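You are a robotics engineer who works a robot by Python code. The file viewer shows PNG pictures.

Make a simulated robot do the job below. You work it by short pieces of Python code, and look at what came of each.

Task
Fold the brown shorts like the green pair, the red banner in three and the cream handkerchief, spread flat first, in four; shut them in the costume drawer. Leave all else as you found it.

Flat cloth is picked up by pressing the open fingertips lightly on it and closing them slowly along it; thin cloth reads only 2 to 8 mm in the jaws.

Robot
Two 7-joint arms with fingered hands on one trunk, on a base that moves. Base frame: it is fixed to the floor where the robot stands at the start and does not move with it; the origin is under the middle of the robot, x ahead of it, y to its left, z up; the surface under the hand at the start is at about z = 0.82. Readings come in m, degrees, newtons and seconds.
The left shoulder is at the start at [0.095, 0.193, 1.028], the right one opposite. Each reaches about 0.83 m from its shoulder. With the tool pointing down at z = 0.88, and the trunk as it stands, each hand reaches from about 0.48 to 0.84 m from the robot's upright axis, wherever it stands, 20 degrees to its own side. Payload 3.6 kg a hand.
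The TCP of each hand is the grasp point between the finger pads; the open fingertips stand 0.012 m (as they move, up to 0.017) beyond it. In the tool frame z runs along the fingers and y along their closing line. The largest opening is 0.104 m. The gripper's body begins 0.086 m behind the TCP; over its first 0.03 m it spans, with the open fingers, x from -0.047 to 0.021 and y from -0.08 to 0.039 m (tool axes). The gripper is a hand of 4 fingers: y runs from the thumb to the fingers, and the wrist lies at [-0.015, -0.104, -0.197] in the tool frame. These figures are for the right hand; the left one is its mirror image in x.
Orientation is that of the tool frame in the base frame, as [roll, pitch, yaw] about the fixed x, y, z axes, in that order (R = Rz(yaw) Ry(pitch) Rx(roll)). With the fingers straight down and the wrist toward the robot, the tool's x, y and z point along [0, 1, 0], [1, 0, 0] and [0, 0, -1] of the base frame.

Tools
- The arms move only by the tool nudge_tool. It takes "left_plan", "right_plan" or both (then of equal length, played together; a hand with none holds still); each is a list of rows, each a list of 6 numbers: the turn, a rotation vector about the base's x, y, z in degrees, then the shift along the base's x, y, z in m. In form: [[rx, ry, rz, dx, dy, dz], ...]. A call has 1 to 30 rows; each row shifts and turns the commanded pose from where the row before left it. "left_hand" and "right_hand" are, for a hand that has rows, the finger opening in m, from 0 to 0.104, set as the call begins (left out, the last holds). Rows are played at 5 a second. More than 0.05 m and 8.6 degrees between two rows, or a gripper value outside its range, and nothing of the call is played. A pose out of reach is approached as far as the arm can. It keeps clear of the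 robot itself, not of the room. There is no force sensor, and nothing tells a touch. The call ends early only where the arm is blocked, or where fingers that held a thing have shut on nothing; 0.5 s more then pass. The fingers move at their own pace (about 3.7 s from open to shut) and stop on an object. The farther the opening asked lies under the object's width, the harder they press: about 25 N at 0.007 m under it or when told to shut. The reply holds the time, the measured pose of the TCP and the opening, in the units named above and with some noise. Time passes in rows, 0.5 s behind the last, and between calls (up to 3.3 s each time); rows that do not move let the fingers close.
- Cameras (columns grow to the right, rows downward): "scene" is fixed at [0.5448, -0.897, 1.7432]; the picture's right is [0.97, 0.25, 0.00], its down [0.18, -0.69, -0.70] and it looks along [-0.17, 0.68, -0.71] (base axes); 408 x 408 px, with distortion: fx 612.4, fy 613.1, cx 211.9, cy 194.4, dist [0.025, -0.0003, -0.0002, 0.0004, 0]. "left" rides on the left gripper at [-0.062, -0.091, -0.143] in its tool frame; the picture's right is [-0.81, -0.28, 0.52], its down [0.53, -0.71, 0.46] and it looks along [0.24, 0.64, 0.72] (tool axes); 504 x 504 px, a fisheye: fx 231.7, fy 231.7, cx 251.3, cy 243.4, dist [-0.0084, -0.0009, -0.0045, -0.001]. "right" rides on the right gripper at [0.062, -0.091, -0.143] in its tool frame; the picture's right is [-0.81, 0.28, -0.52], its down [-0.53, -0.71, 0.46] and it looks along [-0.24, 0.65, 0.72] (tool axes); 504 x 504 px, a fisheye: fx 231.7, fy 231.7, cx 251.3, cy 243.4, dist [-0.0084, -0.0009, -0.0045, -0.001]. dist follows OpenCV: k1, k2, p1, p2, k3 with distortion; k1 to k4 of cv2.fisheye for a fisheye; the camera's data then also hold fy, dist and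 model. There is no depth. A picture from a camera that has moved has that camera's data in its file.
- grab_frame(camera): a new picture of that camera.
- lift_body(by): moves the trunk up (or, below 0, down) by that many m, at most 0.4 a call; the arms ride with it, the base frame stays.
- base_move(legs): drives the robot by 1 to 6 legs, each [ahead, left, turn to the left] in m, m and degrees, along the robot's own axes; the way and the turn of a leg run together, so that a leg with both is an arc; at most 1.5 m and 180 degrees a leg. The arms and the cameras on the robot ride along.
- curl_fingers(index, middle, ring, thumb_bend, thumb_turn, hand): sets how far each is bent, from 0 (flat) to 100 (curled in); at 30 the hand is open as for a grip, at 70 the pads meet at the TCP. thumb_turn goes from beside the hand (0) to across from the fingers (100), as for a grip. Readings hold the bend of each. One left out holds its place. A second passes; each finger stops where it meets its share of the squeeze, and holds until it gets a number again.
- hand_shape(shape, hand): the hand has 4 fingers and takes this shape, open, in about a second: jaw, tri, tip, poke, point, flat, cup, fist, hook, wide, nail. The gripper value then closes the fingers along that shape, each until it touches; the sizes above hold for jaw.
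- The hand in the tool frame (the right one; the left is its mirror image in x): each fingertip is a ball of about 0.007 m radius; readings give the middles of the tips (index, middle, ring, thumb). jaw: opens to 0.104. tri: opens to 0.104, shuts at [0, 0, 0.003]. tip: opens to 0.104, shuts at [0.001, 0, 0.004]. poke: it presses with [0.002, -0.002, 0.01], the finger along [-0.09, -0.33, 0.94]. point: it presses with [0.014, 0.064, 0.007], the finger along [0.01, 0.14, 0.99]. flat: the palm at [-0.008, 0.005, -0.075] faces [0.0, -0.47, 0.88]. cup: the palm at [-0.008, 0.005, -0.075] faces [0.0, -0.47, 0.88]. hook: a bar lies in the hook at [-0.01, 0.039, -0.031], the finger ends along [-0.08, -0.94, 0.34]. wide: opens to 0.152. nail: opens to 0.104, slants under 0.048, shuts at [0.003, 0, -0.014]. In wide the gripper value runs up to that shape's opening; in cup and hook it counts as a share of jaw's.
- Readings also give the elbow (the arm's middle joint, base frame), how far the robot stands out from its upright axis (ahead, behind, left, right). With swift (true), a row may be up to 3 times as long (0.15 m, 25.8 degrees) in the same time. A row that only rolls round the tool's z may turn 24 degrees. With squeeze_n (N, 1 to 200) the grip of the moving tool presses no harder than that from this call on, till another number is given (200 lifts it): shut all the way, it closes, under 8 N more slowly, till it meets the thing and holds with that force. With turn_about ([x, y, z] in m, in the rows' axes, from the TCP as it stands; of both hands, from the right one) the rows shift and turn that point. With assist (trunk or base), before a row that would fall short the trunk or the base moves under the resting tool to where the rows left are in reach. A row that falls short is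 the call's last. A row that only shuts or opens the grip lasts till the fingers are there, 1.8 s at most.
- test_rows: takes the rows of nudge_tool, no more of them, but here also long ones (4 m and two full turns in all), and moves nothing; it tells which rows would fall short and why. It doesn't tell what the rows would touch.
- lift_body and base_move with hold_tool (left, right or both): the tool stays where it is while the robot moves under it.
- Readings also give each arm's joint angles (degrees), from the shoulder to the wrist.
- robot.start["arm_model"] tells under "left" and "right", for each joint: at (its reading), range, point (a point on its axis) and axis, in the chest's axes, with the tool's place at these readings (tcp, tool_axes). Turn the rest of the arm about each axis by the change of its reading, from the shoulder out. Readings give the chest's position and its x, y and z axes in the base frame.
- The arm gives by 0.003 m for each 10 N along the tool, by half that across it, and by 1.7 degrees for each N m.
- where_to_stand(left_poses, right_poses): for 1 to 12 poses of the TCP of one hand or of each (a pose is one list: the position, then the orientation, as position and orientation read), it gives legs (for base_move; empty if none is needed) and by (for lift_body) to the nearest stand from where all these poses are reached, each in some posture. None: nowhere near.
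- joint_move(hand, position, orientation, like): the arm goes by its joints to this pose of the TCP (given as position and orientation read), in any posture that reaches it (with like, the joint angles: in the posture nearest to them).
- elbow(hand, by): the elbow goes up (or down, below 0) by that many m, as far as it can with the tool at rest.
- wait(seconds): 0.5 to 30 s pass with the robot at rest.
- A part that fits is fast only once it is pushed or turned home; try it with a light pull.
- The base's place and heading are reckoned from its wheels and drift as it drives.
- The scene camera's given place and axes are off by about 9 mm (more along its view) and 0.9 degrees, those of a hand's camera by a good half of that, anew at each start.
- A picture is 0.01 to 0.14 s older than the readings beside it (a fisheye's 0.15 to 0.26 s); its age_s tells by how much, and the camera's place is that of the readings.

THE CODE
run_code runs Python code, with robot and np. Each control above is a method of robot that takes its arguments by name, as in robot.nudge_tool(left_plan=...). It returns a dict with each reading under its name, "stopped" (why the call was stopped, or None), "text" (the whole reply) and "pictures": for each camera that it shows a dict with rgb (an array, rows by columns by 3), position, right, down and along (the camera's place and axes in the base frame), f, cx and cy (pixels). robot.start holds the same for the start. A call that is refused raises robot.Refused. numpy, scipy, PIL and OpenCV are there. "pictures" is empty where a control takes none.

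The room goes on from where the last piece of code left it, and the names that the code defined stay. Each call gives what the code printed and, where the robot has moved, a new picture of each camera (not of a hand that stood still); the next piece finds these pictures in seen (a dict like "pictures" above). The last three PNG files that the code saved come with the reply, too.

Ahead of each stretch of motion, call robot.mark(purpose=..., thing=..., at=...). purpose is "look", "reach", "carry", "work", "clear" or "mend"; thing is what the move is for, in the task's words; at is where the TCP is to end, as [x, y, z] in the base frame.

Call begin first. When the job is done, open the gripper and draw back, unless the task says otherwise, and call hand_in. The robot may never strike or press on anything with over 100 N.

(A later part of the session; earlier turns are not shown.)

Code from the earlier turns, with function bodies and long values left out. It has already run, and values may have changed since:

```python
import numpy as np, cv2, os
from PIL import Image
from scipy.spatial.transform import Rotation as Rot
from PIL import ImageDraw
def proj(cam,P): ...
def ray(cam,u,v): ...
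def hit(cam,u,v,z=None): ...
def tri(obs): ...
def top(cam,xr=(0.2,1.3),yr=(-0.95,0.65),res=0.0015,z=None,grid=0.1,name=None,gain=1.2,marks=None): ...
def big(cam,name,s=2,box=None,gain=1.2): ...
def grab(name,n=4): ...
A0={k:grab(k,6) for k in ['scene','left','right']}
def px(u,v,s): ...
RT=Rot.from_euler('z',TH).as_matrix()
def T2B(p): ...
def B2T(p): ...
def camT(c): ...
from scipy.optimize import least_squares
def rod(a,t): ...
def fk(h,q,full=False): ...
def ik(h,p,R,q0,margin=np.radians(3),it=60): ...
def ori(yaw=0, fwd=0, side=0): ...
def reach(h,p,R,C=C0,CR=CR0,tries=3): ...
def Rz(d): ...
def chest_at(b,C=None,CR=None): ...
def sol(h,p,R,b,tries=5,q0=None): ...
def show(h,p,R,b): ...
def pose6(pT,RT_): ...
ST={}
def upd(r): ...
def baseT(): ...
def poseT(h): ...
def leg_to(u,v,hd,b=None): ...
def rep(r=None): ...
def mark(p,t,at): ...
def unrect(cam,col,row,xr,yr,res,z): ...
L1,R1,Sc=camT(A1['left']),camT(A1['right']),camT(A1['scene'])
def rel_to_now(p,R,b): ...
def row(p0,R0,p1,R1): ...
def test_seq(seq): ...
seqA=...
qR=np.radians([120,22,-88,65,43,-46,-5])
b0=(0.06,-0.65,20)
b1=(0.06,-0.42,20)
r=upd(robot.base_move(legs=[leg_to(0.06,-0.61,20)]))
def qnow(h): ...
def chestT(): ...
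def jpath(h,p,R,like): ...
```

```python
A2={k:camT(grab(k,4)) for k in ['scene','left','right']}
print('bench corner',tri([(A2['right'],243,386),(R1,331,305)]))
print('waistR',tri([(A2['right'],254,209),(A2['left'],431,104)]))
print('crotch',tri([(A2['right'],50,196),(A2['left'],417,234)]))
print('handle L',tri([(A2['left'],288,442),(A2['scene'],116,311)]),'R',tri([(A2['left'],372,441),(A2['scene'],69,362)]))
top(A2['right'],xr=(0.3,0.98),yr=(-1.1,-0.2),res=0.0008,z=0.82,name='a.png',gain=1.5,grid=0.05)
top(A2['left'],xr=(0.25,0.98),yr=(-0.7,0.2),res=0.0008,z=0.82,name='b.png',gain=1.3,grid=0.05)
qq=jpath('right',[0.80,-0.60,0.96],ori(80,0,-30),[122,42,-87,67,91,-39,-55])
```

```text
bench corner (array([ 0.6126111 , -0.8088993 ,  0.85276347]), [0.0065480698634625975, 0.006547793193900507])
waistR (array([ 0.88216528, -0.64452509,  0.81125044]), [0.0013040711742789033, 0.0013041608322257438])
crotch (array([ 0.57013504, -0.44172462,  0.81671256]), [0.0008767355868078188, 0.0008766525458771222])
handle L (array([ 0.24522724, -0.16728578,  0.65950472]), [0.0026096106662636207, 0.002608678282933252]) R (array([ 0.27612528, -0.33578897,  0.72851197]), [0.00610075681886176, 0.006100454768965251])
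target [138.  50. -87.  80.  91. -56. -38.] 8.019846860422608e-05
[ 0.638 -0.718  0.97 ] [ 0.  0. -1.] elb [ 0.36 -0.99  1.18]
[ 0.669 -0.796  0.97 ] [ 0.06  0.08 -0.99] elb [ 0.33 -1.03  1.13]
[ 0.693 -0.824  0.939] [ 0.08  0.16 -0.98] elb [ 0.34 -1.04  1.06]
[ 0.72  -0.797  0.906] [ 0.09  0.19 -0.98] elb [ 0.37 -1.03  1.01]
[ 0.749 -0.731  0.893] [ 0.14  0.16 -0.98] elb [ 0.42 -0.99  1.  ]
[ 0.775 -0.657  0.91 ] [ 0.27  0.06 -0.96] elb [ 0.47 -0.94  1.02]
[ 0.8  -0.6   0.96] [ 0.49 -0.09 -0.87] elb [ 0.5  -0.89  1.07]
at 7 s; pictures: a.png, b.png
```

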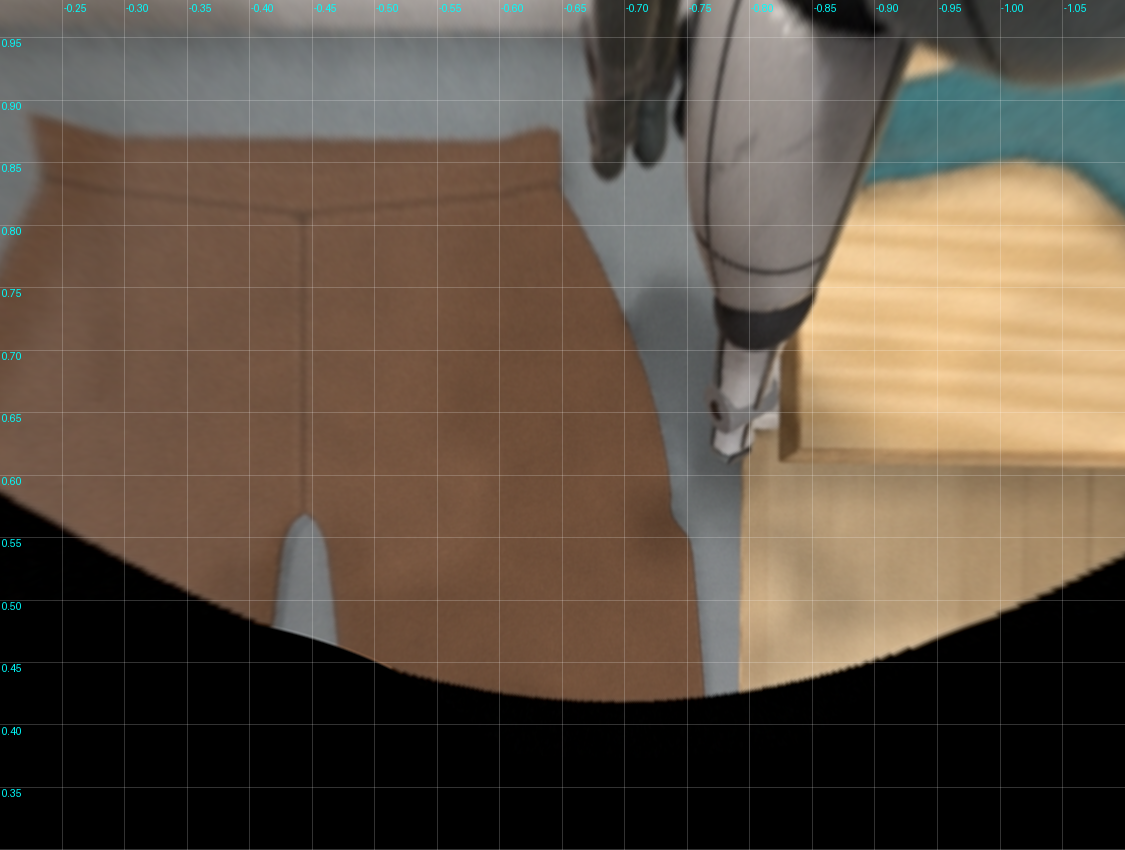

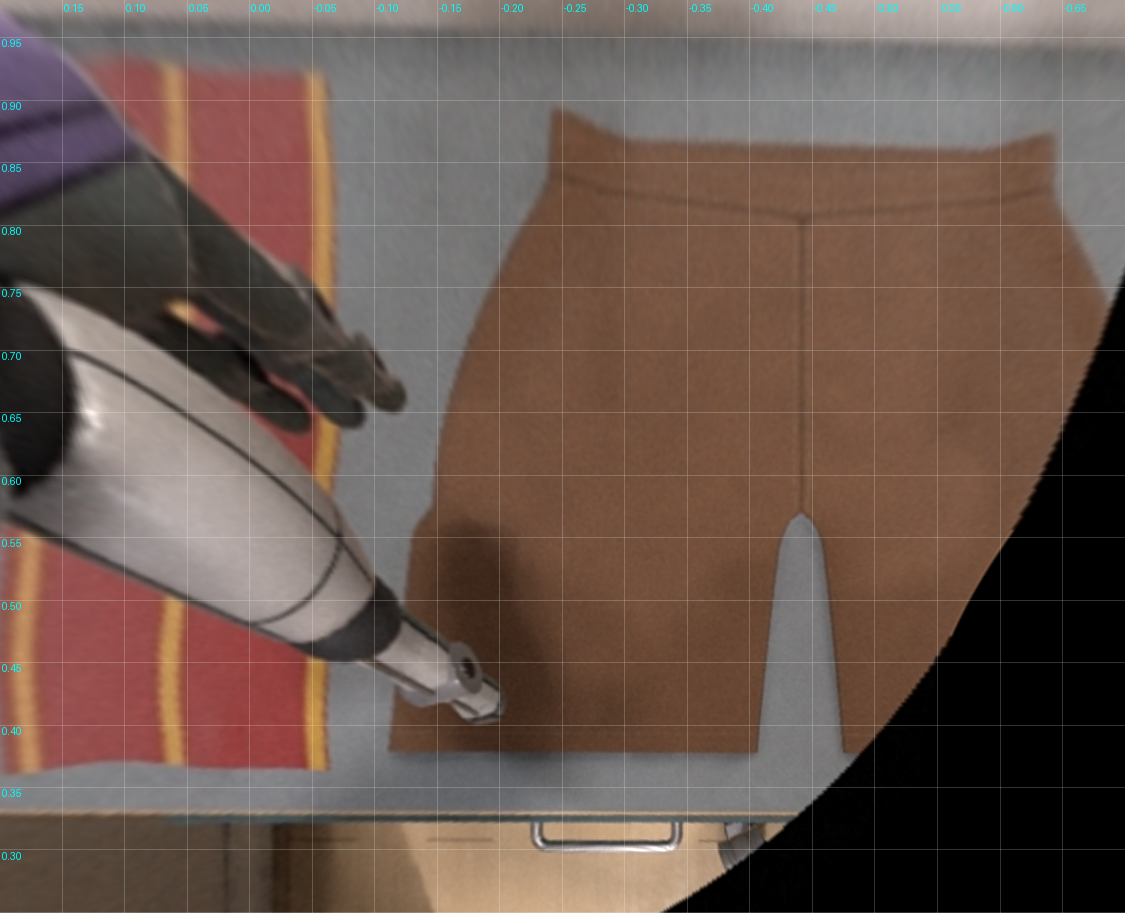

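```python
def manifold(h,q,sgn,n=14):
    C,CR=chestT(); p,R=fk(h,q); prev=None
    for i in range(n*4):
        pp,RR,P,Z=fk(h,q,True); J=np.r_[np.cross(Z,pp-P).T,Z.T]; nv=np.linalg.svd(J)[2][-1]
        if prev is None: nv=nv*np.sign(nv[0])*sgn
        else: nv=nv*np.sign(nv@prev)
        prev=nv
        if i%4==0: print(np.round(np.degrees(q)),np.round(CR@P[3]+C,3))
        q,e=ik(h,p,R,q+nv*0.06)
manifold('right',qnow('right'),1)
```

```text
[ 27. 119.  21. 119.  95. -55.  44.] [ 0.36 -0.99  1.18]
[ 31. 125.  13. 119.  99. -48.  43.] [ 0.348 -0.976  1.209]
[ 33. 132.   7. 119. 105. -41.  41.] [ 0.337 -0.956  1.238]
[ 33. 139.   1. 119. 112. -34.  37.] [ 0.327 -0.933  1.263]
[ 33. 144.  -2. 119. 118. -29.  33.] [ 0.321 -0.915  1.278]
[ 33. 144.  -2. 119. 118. -29.  33.] [ 0.321 -0.915  1.278]
[ 33. 144.  -2. 119. 118. -29.  33.] [ 0.321 -0.915  1.278]
[ 33. 144.  -2. 119. 118. -29.  33.] [ 0.321 -0.915  1.278]
[ 33. 144.  -2. 119. 118. -29.  33.] [ 0.321 -0.915  1.278]
[ 33. 144.  -2. 119. 118. -29.  33.] [ 0.321 -0.915  1.278]
[ 33. 144.  -2. 119. 118. -29.  33.] [ 0.321 -0.915  1.278]
[ 33. 144.  -2. 119. 118. -29.  33.] [ 0.321 -0.915  1.278]
[ 33. 144.  -2. 119. 118. -29.  33.] [ 0.321 -0.915  1.278]
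[ 33. 144.  -2. 119. 118. -29.  33.] [ 0.321 -0.915  1.278]
at 7 s; pictures: none, as the robot has not moved
```

```python
manifold('right',qnow('right'),-1,n=20)
for like,p in [([138,50,-87,80,91,-56,-38],[0.72,-0.56,1.02]),([130,70,-70,100,91,-80,-10],[0.72,-0.6,1.0])]:
    qq=jpath('right',p,ori(60,0,-15),like)
```

```text
[ 27. 119.  21. 119.  95. -55.  44.] [ 0.36 -0.99  1.18]
[ 21. 113.  30. 119.  91. -62.  44.] [ 0.371 -0.999  1.154]
[ 14. 110.  39. 119.  89. -66.  44.] [ 0.38  -1.003  1.133]
[  6. 107.  49. 119.  87. -70.  44.] [ 0.387 -1.005  1.116]
[ -2. 105.  59. 119.  85. -73.  44.] [ 0.392 -1.005  1.102]
[-11. 104.  70. 119.  84. -76.  44.] [ 0.397 -1.005  1.091]
[-20. 104.  80. 119.  83. -78.  43.] [ 0.402 -1.004  1.08 ]
[-29. 104.  90. 119.  82. -81.  43.] [ 0.406 -1.003  1.071]
[-38. 104. 100. 119.  81. -83.  43.] [ 0.41  -1.001  1.061]
[-47. 104. 110. 119.  79. -85.  42.] [ 0.415 -0.999  1.051]
[-55. 105. 120. 119.  78. -88.  42.] [ 0.419 -0.996  1.039]
[-63. 107. 129. 119.  77. -91.  41.] [ 0.425 -0.991  1.028]
[-63. 107. 129. 119.  77. -91.  41.] [ 0.425 -0.992  1.028]
[-63. 107. 129. 119.  77. -91.  41.] [ 0.425 -0.992  1.028]
[-63. 107. 129. 119.  77. -91.  41.] [ 0.425 -0.992  1.028]
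[-63. 107. 129. 119.  77. -91.  41.] [ 0.425 -0.992  1.028]
[-63. 107. 129. 119.  77. -91.  41.] [ 0.425 -0.992  1.028]
[-63. 107. 129. 119.  77. -91.  41.] [ 0.425 -0.992  1.028]
[-63. 107. 129. 119.  77. -91.  41.] [ 0.425 -0.992  1.028]
[-63. 107. 129. 119.  77. -91.  41.] [ 0.425 -0.992  1.028]
target [148.  45. -88.  87.  89. -72.   0.] 0.00010825167573609503
[ 0.638 -0.718  0.97 ] [ 0.  0. -1.] elb [ 0.36 -0.99  1.18]
[ 0.661 -0.792  0.972] [ 0.03  0.13 -0.99] elb [ 0.33 -1.03  1.12]
[ 0.677 -0.805  0.947] [ 0.01  0.26 -0.97] elb [ 0.34 -1.04  1.06]
[ 0.696 -0.76   0.927] [-0.04  0.32 -0.95] elb [ 0.38 -1.02  1.01]
[ 0.71  -0.682  0.932] [-0.06  0.27 -0.96] elb [ 0.44 -0.98  1.  ]
[ 0.716 -0.607  0.964] [ 0.02  0.11 -0.99] elb [ 0.48 -0.92  1.04]
[ 0.72 -0.56  1.02] [ 0.22 -0.13 -0.97] elb [ 0.5  -0.87  1.12]
target [134.  51. -70.  92.  82. -79.  -3.] 2.244772429694753e-05
[ 0.638 -0.718  0.97 ] [ 0.  0. -1.] elb [ 0.36 -0.99  1.18]
[ 0.659 -0.79   0.976] [ 0.04  0.08 -1.  ] elb [ 0.33 -1.03  1.13]
[ 0.673 -0.815  0.955] [ 0.03  0.16 -0.99] elb [ 0.34 -1.04  1.07]
[ 0.689 -0.79   0.934] [ 0.    0.21 -0.98] elb [ 0.37 -1.03  1.02]
[ 0.706 -0.73   0.931] [-0.    0.17 -0.98] elb [ 0.42 -1.    1.  ]
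[ 0.717 -0.66   0.954] [ 0.06  0.06 -1.  ] elb [ 0.47 -0.95  1.02]
[ 0.72 -0.6   1.  ] [ 0.22 -0.13 -0.97] elb [ 0.5  -0.89  1.07]
at 7 s; pictures: none, as the robot has not moved
```

```python
def jmove(h,p,R,like):
    x=pose6(p,R); return upd(robot.joint_move(hand=h,position=x[:3],orientation=x[3:],like=[float(a) for a in like]))
pt,Rt=[0.73,-0.56,1.02],ori(65,0,-18)
qq=jpath('right',pt,Rt,[148,45,-88,87,89,-72,0])
mark('reach','brown shorts',pt)
r=jmove('right',pt,Rt,np.degrees(qq)); rep(r)
```

```text
target [147.  45. -87.  86.  90. -70.  -7.] 2.8894769945150762e-05
[ 0.638 -0.718  0.97 ] [ 0.  0. -1.] elb [ 0.36 -0.99  1.18]
[ 0.662 -0.792  0.973] [ 0.03  0.12 -0.99] elb [ 0.33 -1.03  1.12]
[ 0.68  -0.808  0.947] [ 0.02  0.24 -0.97] elb [ 0.34 -1.04  1.05]
[ 0.7   -0.764  0.926] [-0.02  0.3  -0.95] elb [ 0.38 -1.02  1.01]
[ 0.717 -0.686  0.93 ] [-0.03  0.25 -0.97] elb [ 0.44 -0.98  1.  ]
[ 0.724 -0.609  0.963] [ 0.06  0.1  -0.99] elb [ 0.48 -0.92  1.04]
[ 0.73 -0.56  1.02] [ 0.28 -0.13 -0.95] elb [ 0.5  -0.87  1.12]
t 10.9 base [ 0.063 -0.604 20.2  ] chest [ 0.136 -0.581  1.04 ] bow 36.4
left [ 0.4775 -0.2682  0.9863] z [ 0.  0. -1.] y [0.94 0.35 0.  ] w 0.1037 q [132.4, 54.2, -65.1, 121.4, 74.4, -98.1, 62.2] elb [ 0.19 -0.1   1.06]
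right [ 0.7298 -0.5603  1.0199] z [ 0.28 -0.13 -0.95] y [0.42 0.91 0.  ] w 0.1037 q [144.3, 44.8, -82.8, 85.8, 87.3, -72.4, -7.2] elb [ 0.5  -0.86  1.11]
at 11 s; pictures: scene, right
```

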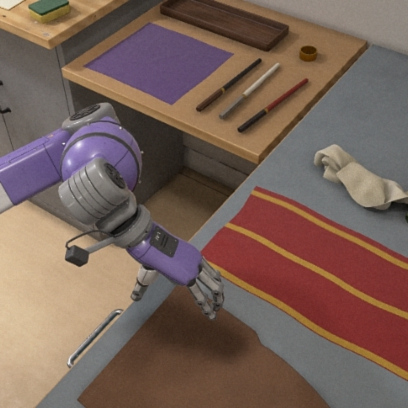

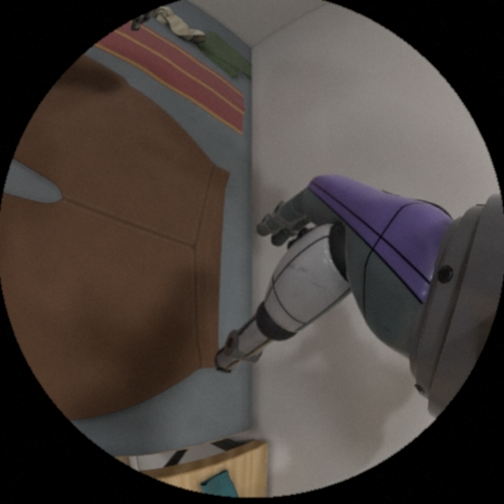

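```python
from scipy.interpolate import CubicSpline, PchipInterpolator
from scipy.spatial.transform import RotationSpline, Slerp
CMD={}
def sync(*hs):
    for h in hs or ['left','right']: CMD[h]=poseT(h)
def ease(t,k=1.0): return (1-k)*t+k*(0.5-0.5*np.cos(np.pi*t))
def curve(h,wps,start=None):
    P=[CMD[h] if start is None else start]+[(np.array(p,float),R) for p,R in wps]
    pos=np.array([p for p,R in P]); Rs=Rot.from_matrix([R for p,R in P])
    d=np.linalg.norm(np.diff(pos,axis=0),axis=1); a=(Rs[1:]*Rs[:-1].inv()).magnitude()
    s=np.r_[0,np.cumsum(np.maximum(np.hypot(d,0.3*a),1e-4))]; s/=s[-1]
    f=PchipInterpolator(s,pos); g=Slerp(s,Rs)
    return lambda t:(f(np.clip(t,0,1)),g(np.clip(t,0,1)).as_matrix())
def rows_of(start,poses):
    out=[];c=start
    for p in poses: out.append(row(*c,*p)); c=p
    return out
def play(poses,lw=None,rw=None,test=True,dry=False,**kw):
    a={h+'_plan':rows_of(CMD[h],poses[h]) for h in poses}
    if test or dry:
        t=robot.test_rows(**a)['text']
        if dry or not t.startswith('every row'):
            print('TEST:',t)
            return None
    if lw is not None: a['left_hand']=lw
    if rw is not None: a['right_hand']=rw
    r=upd(robot.nudge_tool(**a,**kw))
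    for h in poses: CMD[h]=poses[h][-1]
    if r.get('stopped'): print('STOPPED',r['stopped']); print(r['text'][:600])
    return r
def go(L=None,R=None,lw=None,rw=None,step=0.035,ang=7.5,n=None,k=0.6,hold=0,**kw):
    cv={h:curve(h,w) for h,w in(('left',L),('right',R)) if w is not None}
    for N in range(n or 1,200):
        ps={h:[c(ease((i+1)/N,k)) for i in range(N)] for h,c in cv.items()}
        rr=np.vstack([rows_of(CMD[h],ps[h]) for h in ps])
        if np.linalg.norm(rr[:,3:],axis=1).max()<=step and np.linalg.norm(rr[:,:3],axis=1).max()<=ang: break
    ps={h:p+[p[-1]]*hold for h,p in ps.items()}; N+=hold
    r=None
    if kw.get('dry'):
        sub=np.unique(np.linspace(0,N-1,min(N,30)).round().astype(int)); print('N',N); return play({h:[p[i] for i in sub] for h,p in ps.items()},**kw)
    m=int(np.ceil(N/30)); sz=int(np.ceil(N/m))
    for i in range(0,N,sz):
        r=play({h:p[i:i+sz] for h,p in ps.items()},lw=lw if i==0 else None,rw=rw if i==0 else None,**kw)
        if r is None or r.get('stopped'): break
    return r
def tips(h):
    p,R=poseT(h); return np.array(ST[h+'_fingertips'])@R.T+p
def err():
    for h in CMD:
        p,R=poseT(h); print(h,'err',np.round((p-CMD[h][0])*1000,1),'rot',np.round(Rot.from_matrix(R@CMD[h][1].T).as_rotvec(degrees=True),1),'w',ST[h+'_width'],'bend',ST[h+'_bend'],'tipz',np.round(tips(h)[:,2]-0.007,4))
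sync()
RL=ori(-90,1,0); RR=ori(88,3,-30)
mark('reach','brown shorts',[0.40,-0.7315,0.83])
r=go(L=[([0.44,-0.55,0.95],ori(-45,0,0)),([0.40,-0.7315,0.86],RL)],R=[([0.82,-0.60,0.93],ori(82,2,-27)),([0.85,-0.6115,0.86],RR)],lw=0.045,rw=0.045,step=0.045,ang=8.3)
rep(r); err(); print(tips('left'),tips('right'))
```

```text
t 15.0 base [ 0.063 -0.604 20.2  ] chest [ 0.135 -0.58   1.04 ] bow 36.5
left [ 0.3999 -0.7318  0.8601] z [ 0.   -0.02 -1.  ] y [-0.   -1.    0.02] w 0.0446 q [123.5, -4.7, -82.7, 107.1, 88.4, -60.2, 1.5] elb [ 0.39 -0.34  1.01]
right [ 0.8492 -0.6108  0.8598] z [ 0.5   0.03 -0.86] y [0.04 1.   0.05] w 0.045 q [119.9, 45.9, -76.4, 62.5, 101.3, -50.4, -67.7] elb [ 0.51 -0.87  1.01]
left err [-0.1 -0.3  0.1] rot [ 0.1 -0.1  0. ] w 0.0446 bend [52.0, 53.0, 53.0, 53.0, 100.0] tipz [0.849  0.8497 0.8538 0.8498]
right err [-0.8  0.7 -0.2] rot [ 0.  -0.  -0.2] w 0.045 bend [53.0, 53.0, 53.0, 53.0, 100.0] tipz [0.8483 0.8569 0.8684 0.8481]
[[ 0.39400004 -0.76182762  0.8559615 ]
 [ 0.41099882 -0.76101672  0.85667851]
 [ 0.42719161 -0.76205219  0.86082355]
 [ 0.39979856 -0.70110684  0.85681796]] [[ 0.84777087 -0.58032942  0.85528373]
 [ 0.86173499 -0.58241249  0.86390778]
 [ 0.87408846 -0.58238057  0.87536426]
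 [ 0.84981188 -0.64162675  0.85513561]]
at 15 s; pictures: scene, right, left
```

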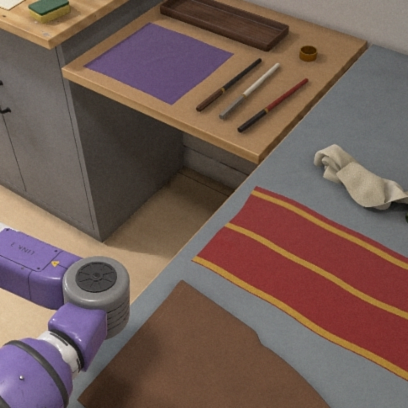

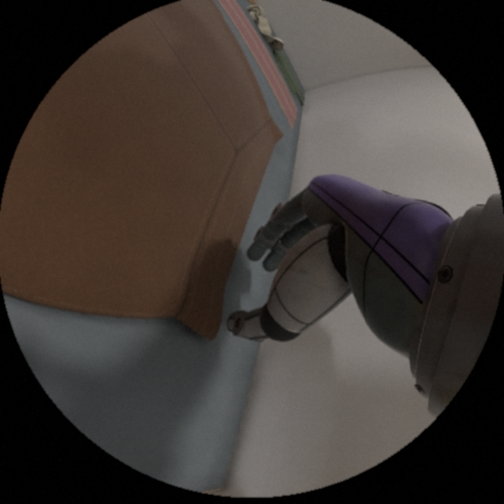

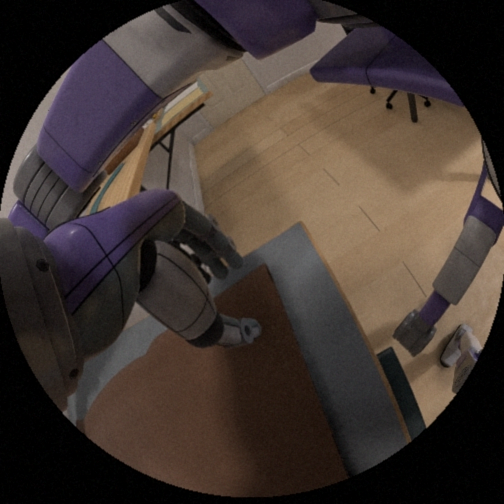

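```python
def overlay(h,cam,name,s=3,box=(100,150,400,450),z=0.82,gain=1.7,extra=()):
    im=np.clip(cam['rgb']*gain,0,255).astype(np.uint8); I=Image.fromarray(im).crop(box); I=I.resize((int(I.width*s),int(I.height*s)),Image.BICUBIC); D=ImageDraw.Draw(I)
    f=lambda P:(proj(cam,P)+0.5-np.array(box[:2]))*s
    for t in tips(h):
        a=f(t); D.ellipse([a[0]-4,a[1]-4,a[0]+4,a[1]+4],outline=(255,0,0))
        if z is not None:
            b=f([t[0],t[1],z]); D.ellipse([b[0]-4,b[1]-4,b[0]+4,b[1]+4],outline=(0,255,0)); D.line([tuple(a),tuple(b)],fill=(0,255,0))
    for e in extra:
        a=f(e); D.ellipse([a[0]-4,a[1]-4,a[0]+4,a[1]+4],outline=(0,255,255))
    I.save(name)
A3={k:camT(grab(k,4)) for k in ['left','right']}
overlay('left',A3['left'],'a.png',s=4,box=(130,180,380,430)); overlay('right',A3['right'],'b.png',s=4,box=(110,160,360,410))
print('hemR',tri([(A3['left'],265,263),(R1,282,437)]),hit(A3['left'],265,263),'tablecorner',tri([(A3['left'],300,221),(R1,285,464)]),hit(A3['left'],300,221))
print('waistR',tri([(A3['right'],214,340),(A2['right'],254,209)]),'T',tri([(A3['right'],237,151),(A2['right'],165,147)]))
```

```text
hemR (array([ 0.3836399 , -0.74803406,  0.84919862]), [0.0014636247576465713, 0.0014635554547941297]) [ 0.39314072 -0.77139697  0.82      ] tablecorner (array([ 0.34049109, -0.761138  ,  0.85458651]), [0.0015159157291192657, 0.0015158026583644445]) [ 0.34148707 -0.7927291   0.82      ]
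waistR (array([ 0.88261059, -0.6444786 ,  0.80970313]), [0.002199593382659829, 0.0021992781616721494]) T (array([ 0.79805514, -0.44676961,  0.82513663]), [0.0024445127792010134, 0.002444308262051971])
at 15 s; pictures: a.png, b.png
```

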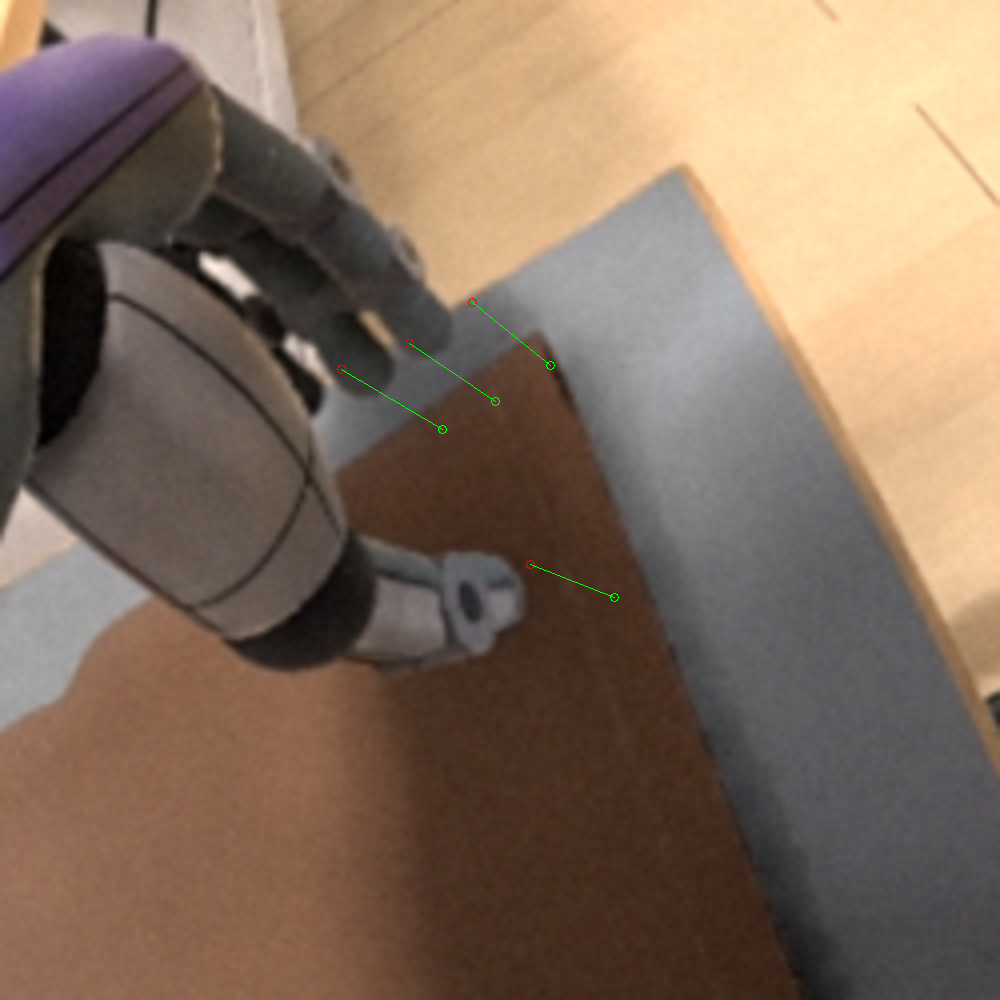

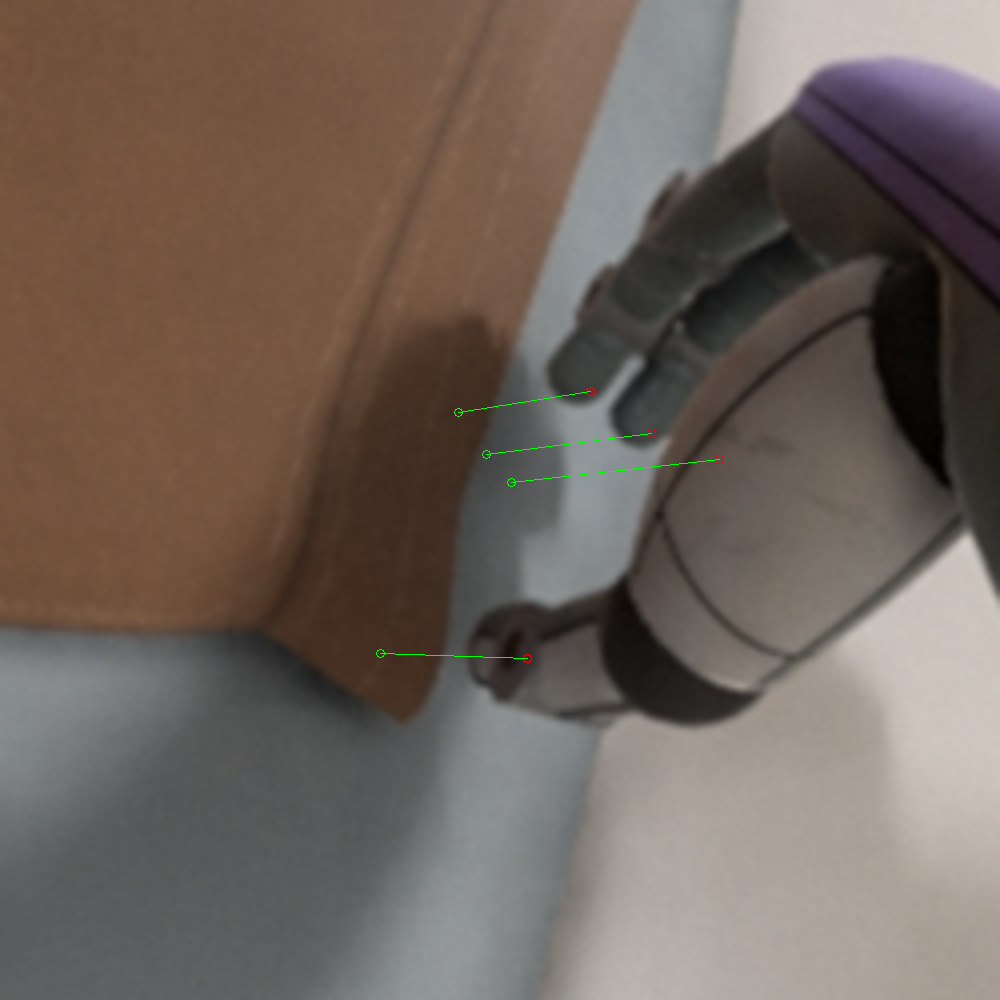

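```python
V={'0L':(camT(A0['left']),'left',0),'0R':(camT(A0['right']),'right',0),'S':(camT(A0['scene']),'scene',0),'1L':(L1,'left',1),'1R':(R1,'right',1),'2L':(A2['left'],'left',2),'2R':(A2['right'],'right',2),'3L':(A3['left'],'left',2),'3R':(A3['right'],'right',2)}
OB=[]
def addrect(v,d,xr,yr,res,z):
    for n,(c,r_) in d.items(): OB.append((v,n,np.array(unrect(V[v][0],c,r_,xr,yr,res,z)[1:])))
g0=((0.1,1.1),(-0.85,0.95),0.0014,0.818)
addrect('0L',dict(bNL=(550,527),bFL=(545,135),bFR=(722,133),gFL=(279,87),gH=(511,172)),*g0)
addrect('0R',dict(bFL=(545,127),bNR=(731,525),hLo=(768,515),T=(1004,203),cr=(1001,376),wR=(1158,152),gFL=(273,88),gH=(510,168)),*g0)
addrect('S',dict(bNL=(556,522),bNR=(731,521),hLo=(765,512),hLi=(967,511)),*g0)
addrect('1L',dict(wL=(471,127),wR=(718,138),T=(590,180),cr=(589,328),bFR=(352,106),bNR=(354,456),bNL=(195,458),hLo=(386,447)),(-0.1,1.1),(-1.4,0.5),0.0016,0.818)
addrect('1R',dict(wL=(234,99),wR=(752,116),T=(496,209),cr=(495,508),hLi=(449,749),hRi=(537,752),hRo=(900,755),tc=(924,814)),(0.3,0.98),(-0.85,-0.05),0.0008,0.82)
addrect('2R',dict(wL=(29,114),wR=(560,129),T=(304,213),cr=(305,514)),(0.3,0.98),(-1.1,-0.2),0.0008,0.82)
addrect('2L',dict(wL=(552,106),wR=(1055,133),T=(803,216),cr=(801,513),hLo=(388,751),hLi=(757,753),hRi=(844,752),bNR=(329,770),bFR=(327,72)),(0.25,0.98),(-0.7,0.2),0.0008,0.82)
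e4=lambda x0,y0,u,v,s=4:np.array([x0+u/s-0.5,y0+v/s-0.5])
OB+=[('3L','hRo',e4(130,180,541,331)),('3L','tc',e4(130,180,683,163)),('3R','wR',e4(110,160,405,725)),('3R','T',np.array([237,151.])),('3R','wL',np.array([283,135.]))]
def tips_of(st,h):
    return B2T(np.array(st[h+'_fingertips'])@Rot.from_euler('xyz',st[h+'_orientation'],degrees=True).as_matrix().T+st[h+'_position'])
TO=[]
for i,uv in((0,(425,322)),(1,(362,368)),(3,(497,593))): TO.append(('3L',tips('left')[i],e4(130,180,*uv)))
for i,uv in((0,(578,375)),(1,(640,417)),(3,(500,650))): TO.append(('3R',tips('right')[i],e4(110,160,*uv)))
for i,uv in((0,(500,520)),(1,(470,542)),(3,(575,805))): TO.append(('0L',tips_of(robot.start,'left')[i],e4(0,0,*uv,2.2)))
for i,uv in((0,(582,500)),(1,(615,522)),(3,(495,797))): TO.append(('0R',tips_of(robot.start,'right')[i],e4(0,0,*uv,2.2)))
names=sorted({n for v,n,u in OB})
def fixcam(c,m):
    c=dict(c); M=np.array([c['right'],c['down'],c['along']]).T
    c['position']=c['position']+M@m[:3]; M=M@Rot.from_rotvec(m[3:]).as_matrix(); c['right'],c['down'],c['along']=M.T; return c
def unpack(x): return dict(left=x[:6],right=x[6:12],scene=x[12:18]),[x[18:21],x[21:24],np.zeros(3)],x[24],x[25:].reshape(-1,3)
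bc=[np.array([0,0,0]),np.array([0.028,-0.257,0]),np.array([0.063,-0.604,0])]
def res_(x):
    M,O,zt,P=unpack(x); out=[]; C={v:fixcam(c,M[k]) for v,(c,k,s) in V.items()}
    for v,n,uv in OB:
        s=V[v][2]; p=Rot.from_rotvec([0,0,O[s][2]]).apply(P[names.index(n)]-bc[s])+bc[s]+[O[s][0],O[s][1],0]
        out+=list((proj(C[v],p)-uv)/0.8)
    for v,p,uv in TO: out+=list((proj(C[v],p)-uv)/2.5)
    for k in M: s=1.8 if k=='scene' else 1; out+=list(M[k][:3]/(0.004*s))+list(M[k][3:]/(0.007*s))
    out+=list(O[0]/[0.006,0.006,0.008])+list(O[1]/[0.004,0.004,0.006])
    for n,p in zip(names,P):
        dz,sg=(0,0.0005) if n=='tc' else (0.002,0.002) if n[0]=='b' else (0.008,0.008) if n[0] in 'wg' else (0.005,0.003)
        out.append((p[2]-zt-dz)/sg)
    return np.array(out)
P0=[hit(V[[v for v,m,u in OB if m==n][0]][0],*[u for v,m,u in OB if m==n][0]) for n in names]
s_=least_squares(res_,np.r_[np.zeros(24),0.82,np.ravel(P0)],loss='soft_l1',x_scale=0.01)
MOUNT,O,zt,P=unpack(s_.x); print('cost',s_.cost,'n',len(s_.fun),'zt',zt,np.sqrt(np.diag(np.linalg.inv(s_.jac.T@s_.jac)))[24])
for k in MOUNT: print(k,np.round(MOUNT[k][:3]*1000,1),np.round(np.degrees(MOUNT[k][3:]),2))
print(O)
for n,p in zip(names,P): print(n,np.round(p,4))
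print(np.round(s_.fun[2*len(OB):2*len(OB)+2*len(TO)]*2.5,1))
```

```text
cost 22.191228053158504 n 165 zt 0.8183824854514498 0.002157975651521825
left [ 7.7 -4.4  1.5] [ 0.06  0.99 -0.03]
right [3.4 1.7 6.2] [-0.5  -0.51  0.05]
scene [ -1.4  -0.1 -10.5] [ 0.06 -0.13  0.08]
[array([-4.42331196e-03, -4.60761970e-05,  1.22101042e-02]), array([-0.00046022,  0.00086869,  0.00057719]), array([0., 0., 0.])]
T [ 0.8011 -0.4544  0.8235]
bFL [0.9117 0.1609 0.8203]
bFR [ 0.9136 -0.0849  0.8203]
bNL [0.3719 0.165  0.8204]
bNR [ 0.3716 -0.0813  0.8203]
cr [ 0.5705 -0.4525  0.8217]
gFL [0.9603 0.5143 0.8259]
gH [0.8574 0.2088 0.8217]
hLi [ 0.382  -0.4158  0.8229]
hLo [ 0.3863 -0.1319  0.8251]
hRi [ 0.3806 -0.4853  0.8231]
hRo [ 0.3784 -0.7662  0.8252]
tc [ 0.3292 -0.7918  0.8184]
wL [ 0.8633 -0.2646  0.8356]
wR [ 0.8629 -0.6528  0.8249]
[-1.1  0.6 -0.9 -0.7 -6.  -0.6  1.5  0.5  1.7  0.8  3.8  0.7  1.4  1.6
  1.3  1.2 -0.3 -1.2 -0.5  1.2 -1.7  1.4  1.3 -4.6]
at 15 s; pictures: none, as the robot has not moved
```

```python
ZT=0.8185
def cam(k,n=3): return fixcam(camT(grab(k,n)),MOUNT[k])
overlay('left',fixcam(A3['left'],MOUNT['left']),'a.png',s=3,box=(130,180,380,430),z=0.823); overlay('right',fixcam(A3['right'],MOUNT['right']),'b.png',s=3,box=(110,160,360,410),z=0.823)
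top(fixcam(A3['right'],MOUNT['right']),xr=(0.7,0.95),yr=(-0.72,-0.42),res=0.0004,z=0.823,name='c.png',gain=1.7,grid=0.02,marks=tips('right'))
```

```text
at 15 s; pictures: a.png, b.png, c.png
```

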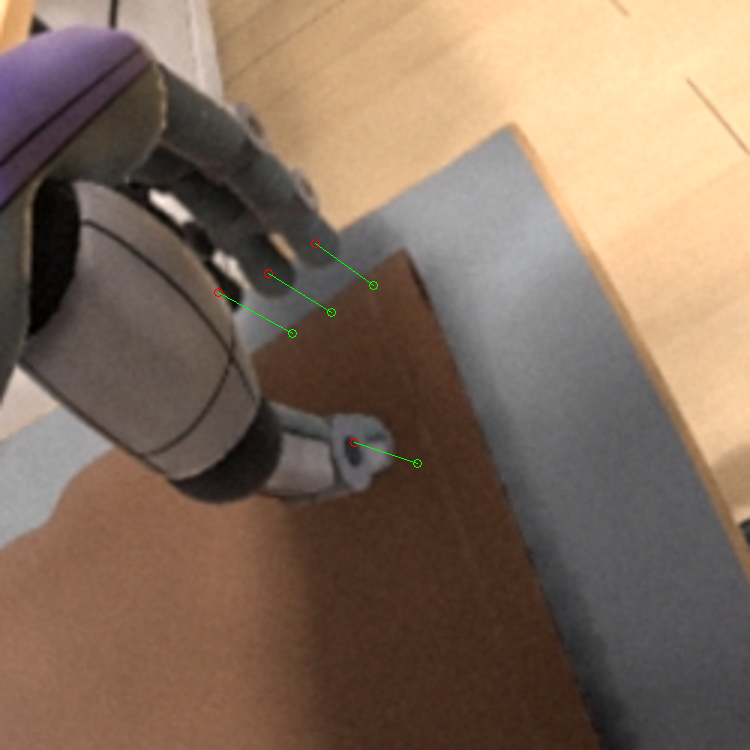

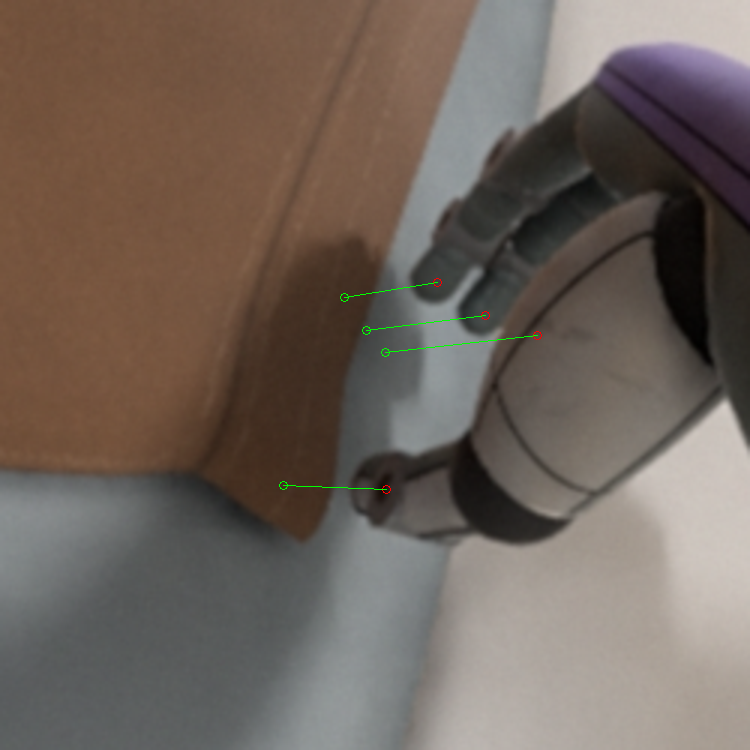

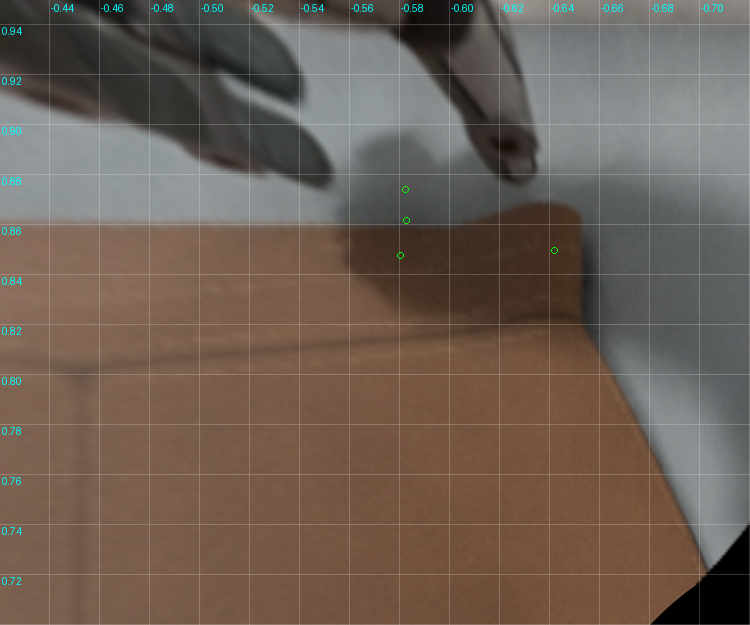

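```python
r=go(L=[([0.402,-0.730,0.831],RL)],R=[([0.839,-0.616,0.832],RR)],n=5,k=1.0); err()
```

```text
left err [-0.5 -0.2  2.5] rot [ 0.1 -0.1  0.1] w 0.0448 bend [52.0, 53.0, 53.0, 53.0, 100.0] tipz [0.8224 0.8231 0.8272 0.8232]
right err [-0.5  0.7  2.5] rot [ 0.2 -0.2 -0.4] w 0.0451 bend [53.0, 53.0, 53.0, 53.0, 100.0] tipz [0.8231 0.8317 0.8432 0.8236]
at 16 s; pictures: scene, right, left
```

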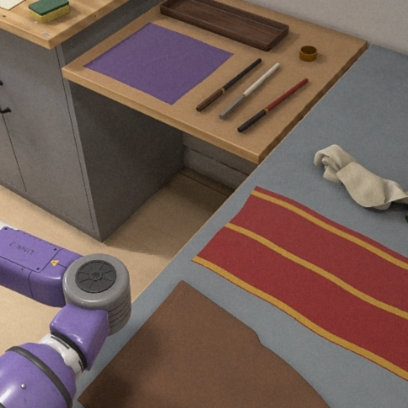

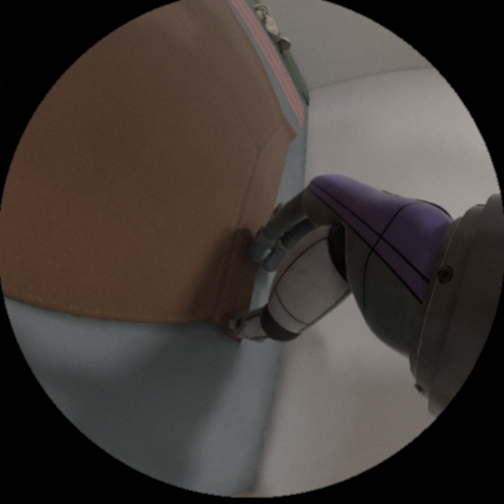

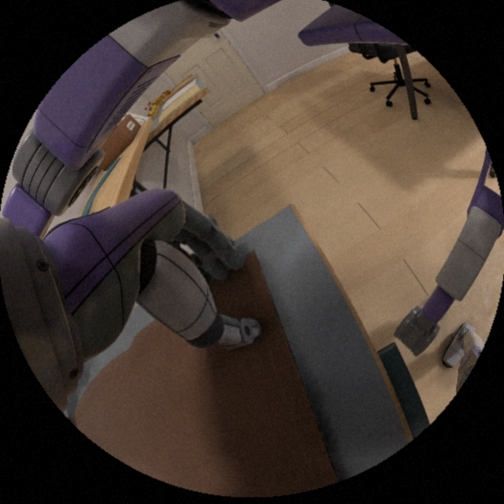

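```python
def shift(h,d): return [(CMD[h][0]+np.array(d),CMD[h][1])]
mark('work','brown shorts',[0.402,-0.712,0.831])
r=go(L=shift('left',[0,0.018,0]),R=shift('right',[0,0.018,0]),n=8,k=0,hold=3,lw=0.0,rw=0.0); err()
for h in['left','right']: big(cam(h),h+'.png',s=4,box=(130,180,380,430) if h=='left' else (110,160,360,410),gain=1.8)
```

```text
left err [-0.1  0.   2.3] rot [ 0.  -0.2  0.1] w 0.0 bend [70.0, 71.0, 71.0, 66.0, 100.0] tipz [0.8218 0.8238 0.8254 0.8226]
right err [-0.3  1.1  4.1] rot [ 0.3 -0.2 -0.2] w 0.0 bend [69.0, 70.0, 72.0, 70.0, 100.0] tipz [0.8233 0.8306 0.8425 0.825 ]
at 19 s; pictures: scene, right, left, left.png, right.png
```

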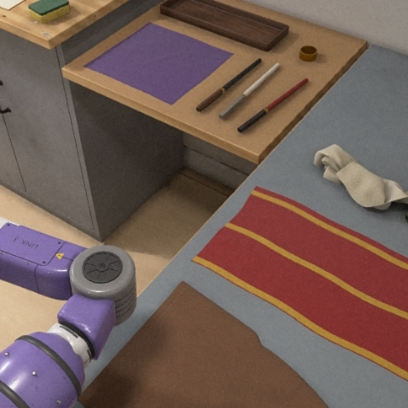

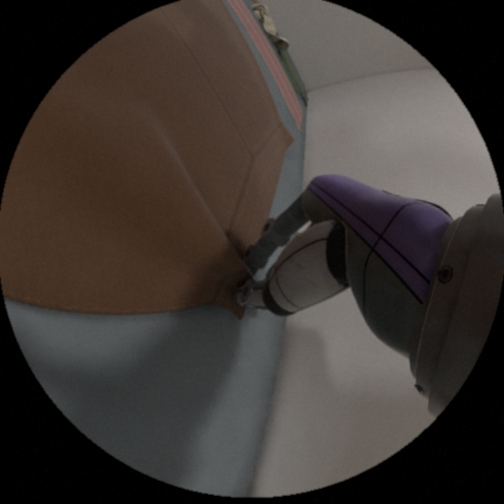

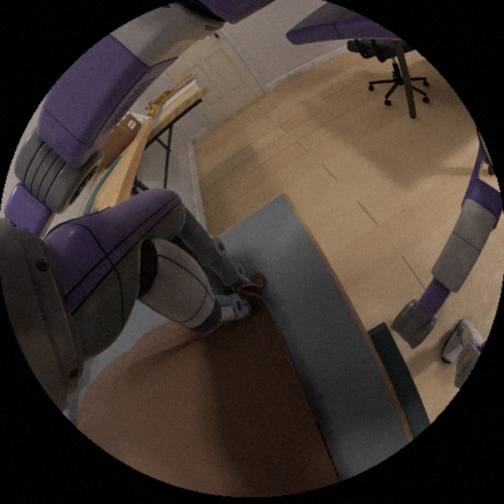

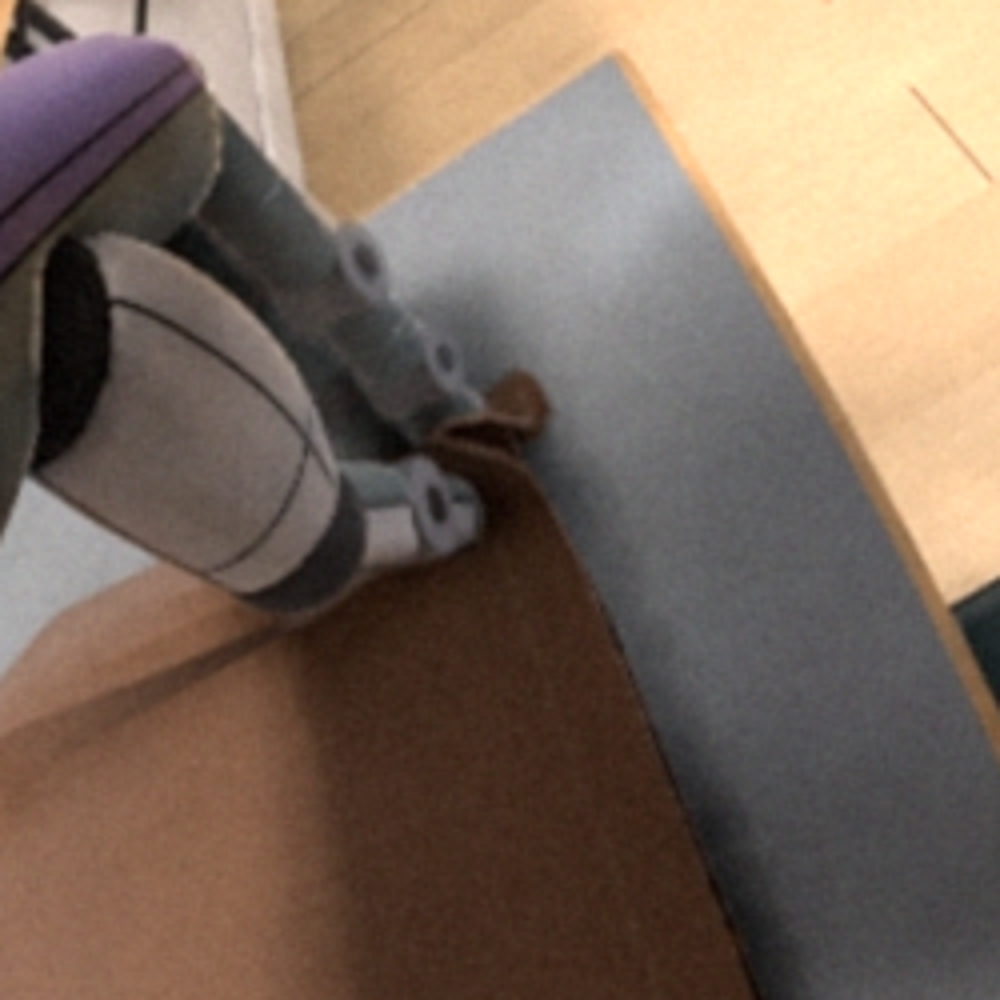

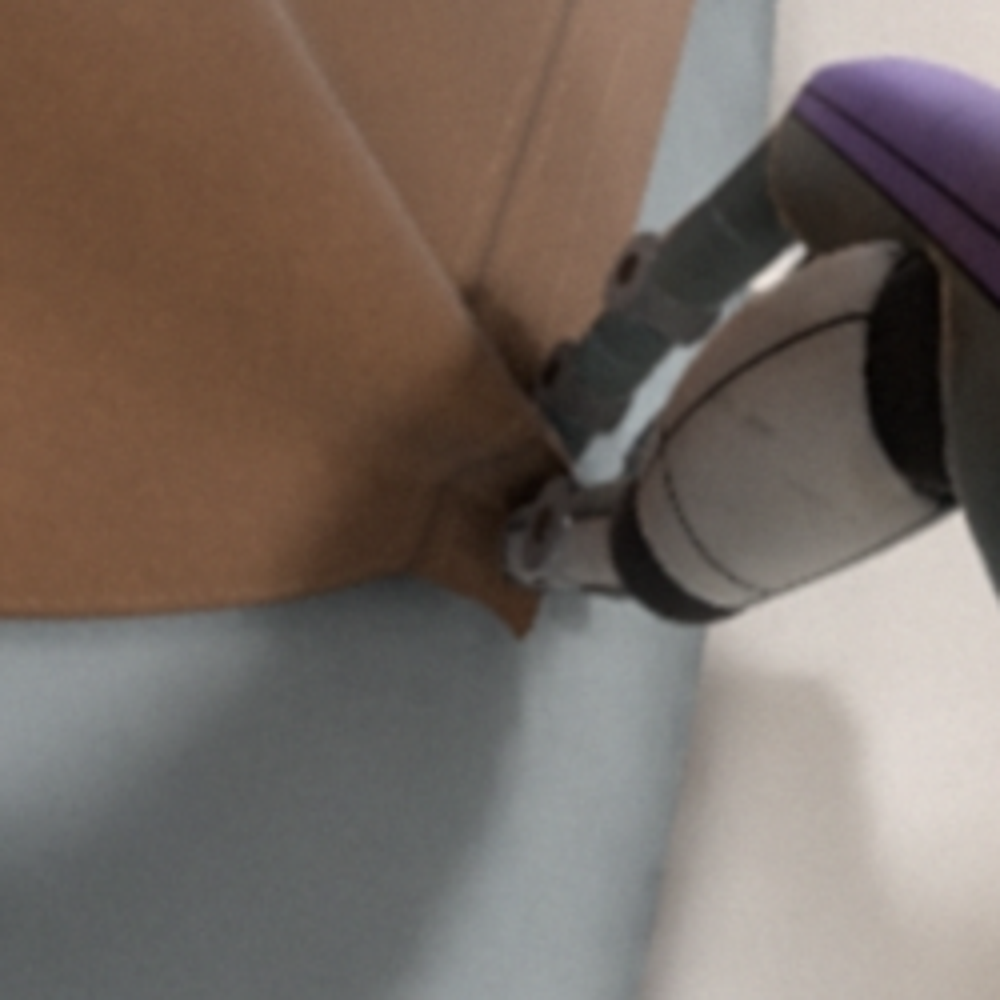

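```python
VC=-0.4525; Z0=0.832
mark('work','brown shorts',[0.402,VC-0.11,Z0+0.2])
r=go(L=[([0.402,VC-0.235,Z0+0.065],ori(-90,5,0)),([0.402,VC-0.175,Z0+0.15],ori(-90,12,0)),([0.402,VC-0.11,Z0+0.2],ori(-90,20,0))],
     R=[([0.837,VC-0.135,Z0+0.03],ori(88,-2,-30)),([0.836,VC-0.118,Z0+0.06],ori(88,-10,-32)),([0.835,VC-0.095,Z0+0.085],ori(88,-18,-34))],step=0.028); rep(r); err()
```

```text
t 22.6 base [ 0.063 -0.604 20.2  ] chest [ 0.135 -0.581  1.042] bow 36.4
left [ 0.4027 -0.5627  1.0323] z [-0.   -0.34 -0.94] y [ 0.   -0.94  0.34] w 0.0 q [123.5, 28.6, -56.1, 116.2, 121.4, -65.9, -18.6] elb [ 0.31 -0.18  1.03]
right [ 0.8351 -0.5475  0.9172] z [ 0.55 -0.28 -0.78] y [ 0.03  0.95 -0.31] w 0.0 q [133.7, 30.7, -87.2, 59.2, 84.4, -64.4, -54.3] elb [ 0.53 -0.79  1.07]
left err [ 0.7 -0.2  0.3] rot [-0.   0.2  0.1] w 0.0 bend [71.0, 71.0, 71.0, 67.0, 100.0] tipz [1.0225 1.0226 1.0246 1.018 ]
right err [0.1 0.  0.2] rot [-0.3 -0.2  0. ] w 0.0 bend [70.0, 70.0, 72.0, 70.0, 100.0] tipz [0.9006 0.9097 0.9249 0.9086]
at 23 s; pictures: scene, right, left
```

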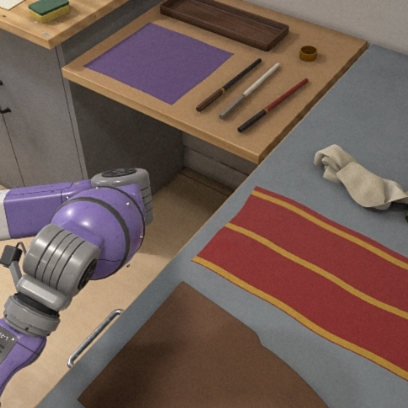

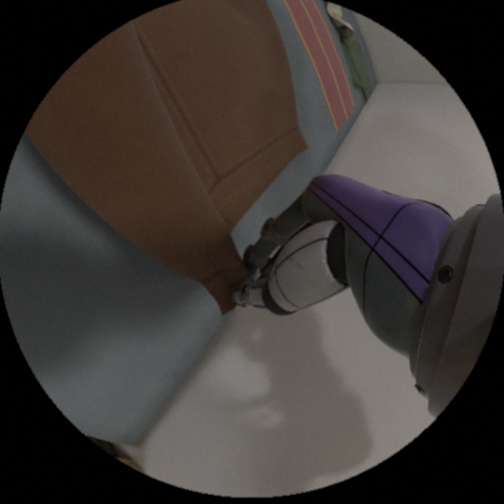

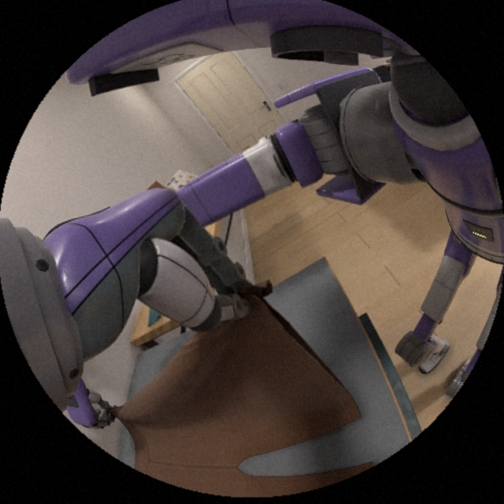

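```python
b=baseT()
mark('work','brown shorts',[0.402,VC+0.09,Z0+0.2])
r=upd(robot.base_move(legs=[leg_to(b[0],b[1]+0.195,b[2])])); rep(r); sync()
```

```text
t 25.3 base [ 0.061 -0.414 20.2  ] chest [ 0.137 -0.389  1.042] bow 36.4
left [ 0.4041 -0.3713  1.0321] z [-0.01 -0.34 -0.94] y [ 0.   -0.94  0.34] w 0.0 q [123.5, 28.6, -56.1, 116.3, 121.4, -65.9, -18.5] elb [0.31 0.02 1.03]
right [ 0.8371 -0.3576  0.9172] z [ 0.55 -0.28 -0.78] y [ 0.04  0.95 -0.31] w 0.0 q [133.7, 30.7, -87.2, 59.1, 84.4, -64.3, -54.3] elb [ 0.53 -0.59  1.07]
at 25 s; pictures: scene, right, left
```

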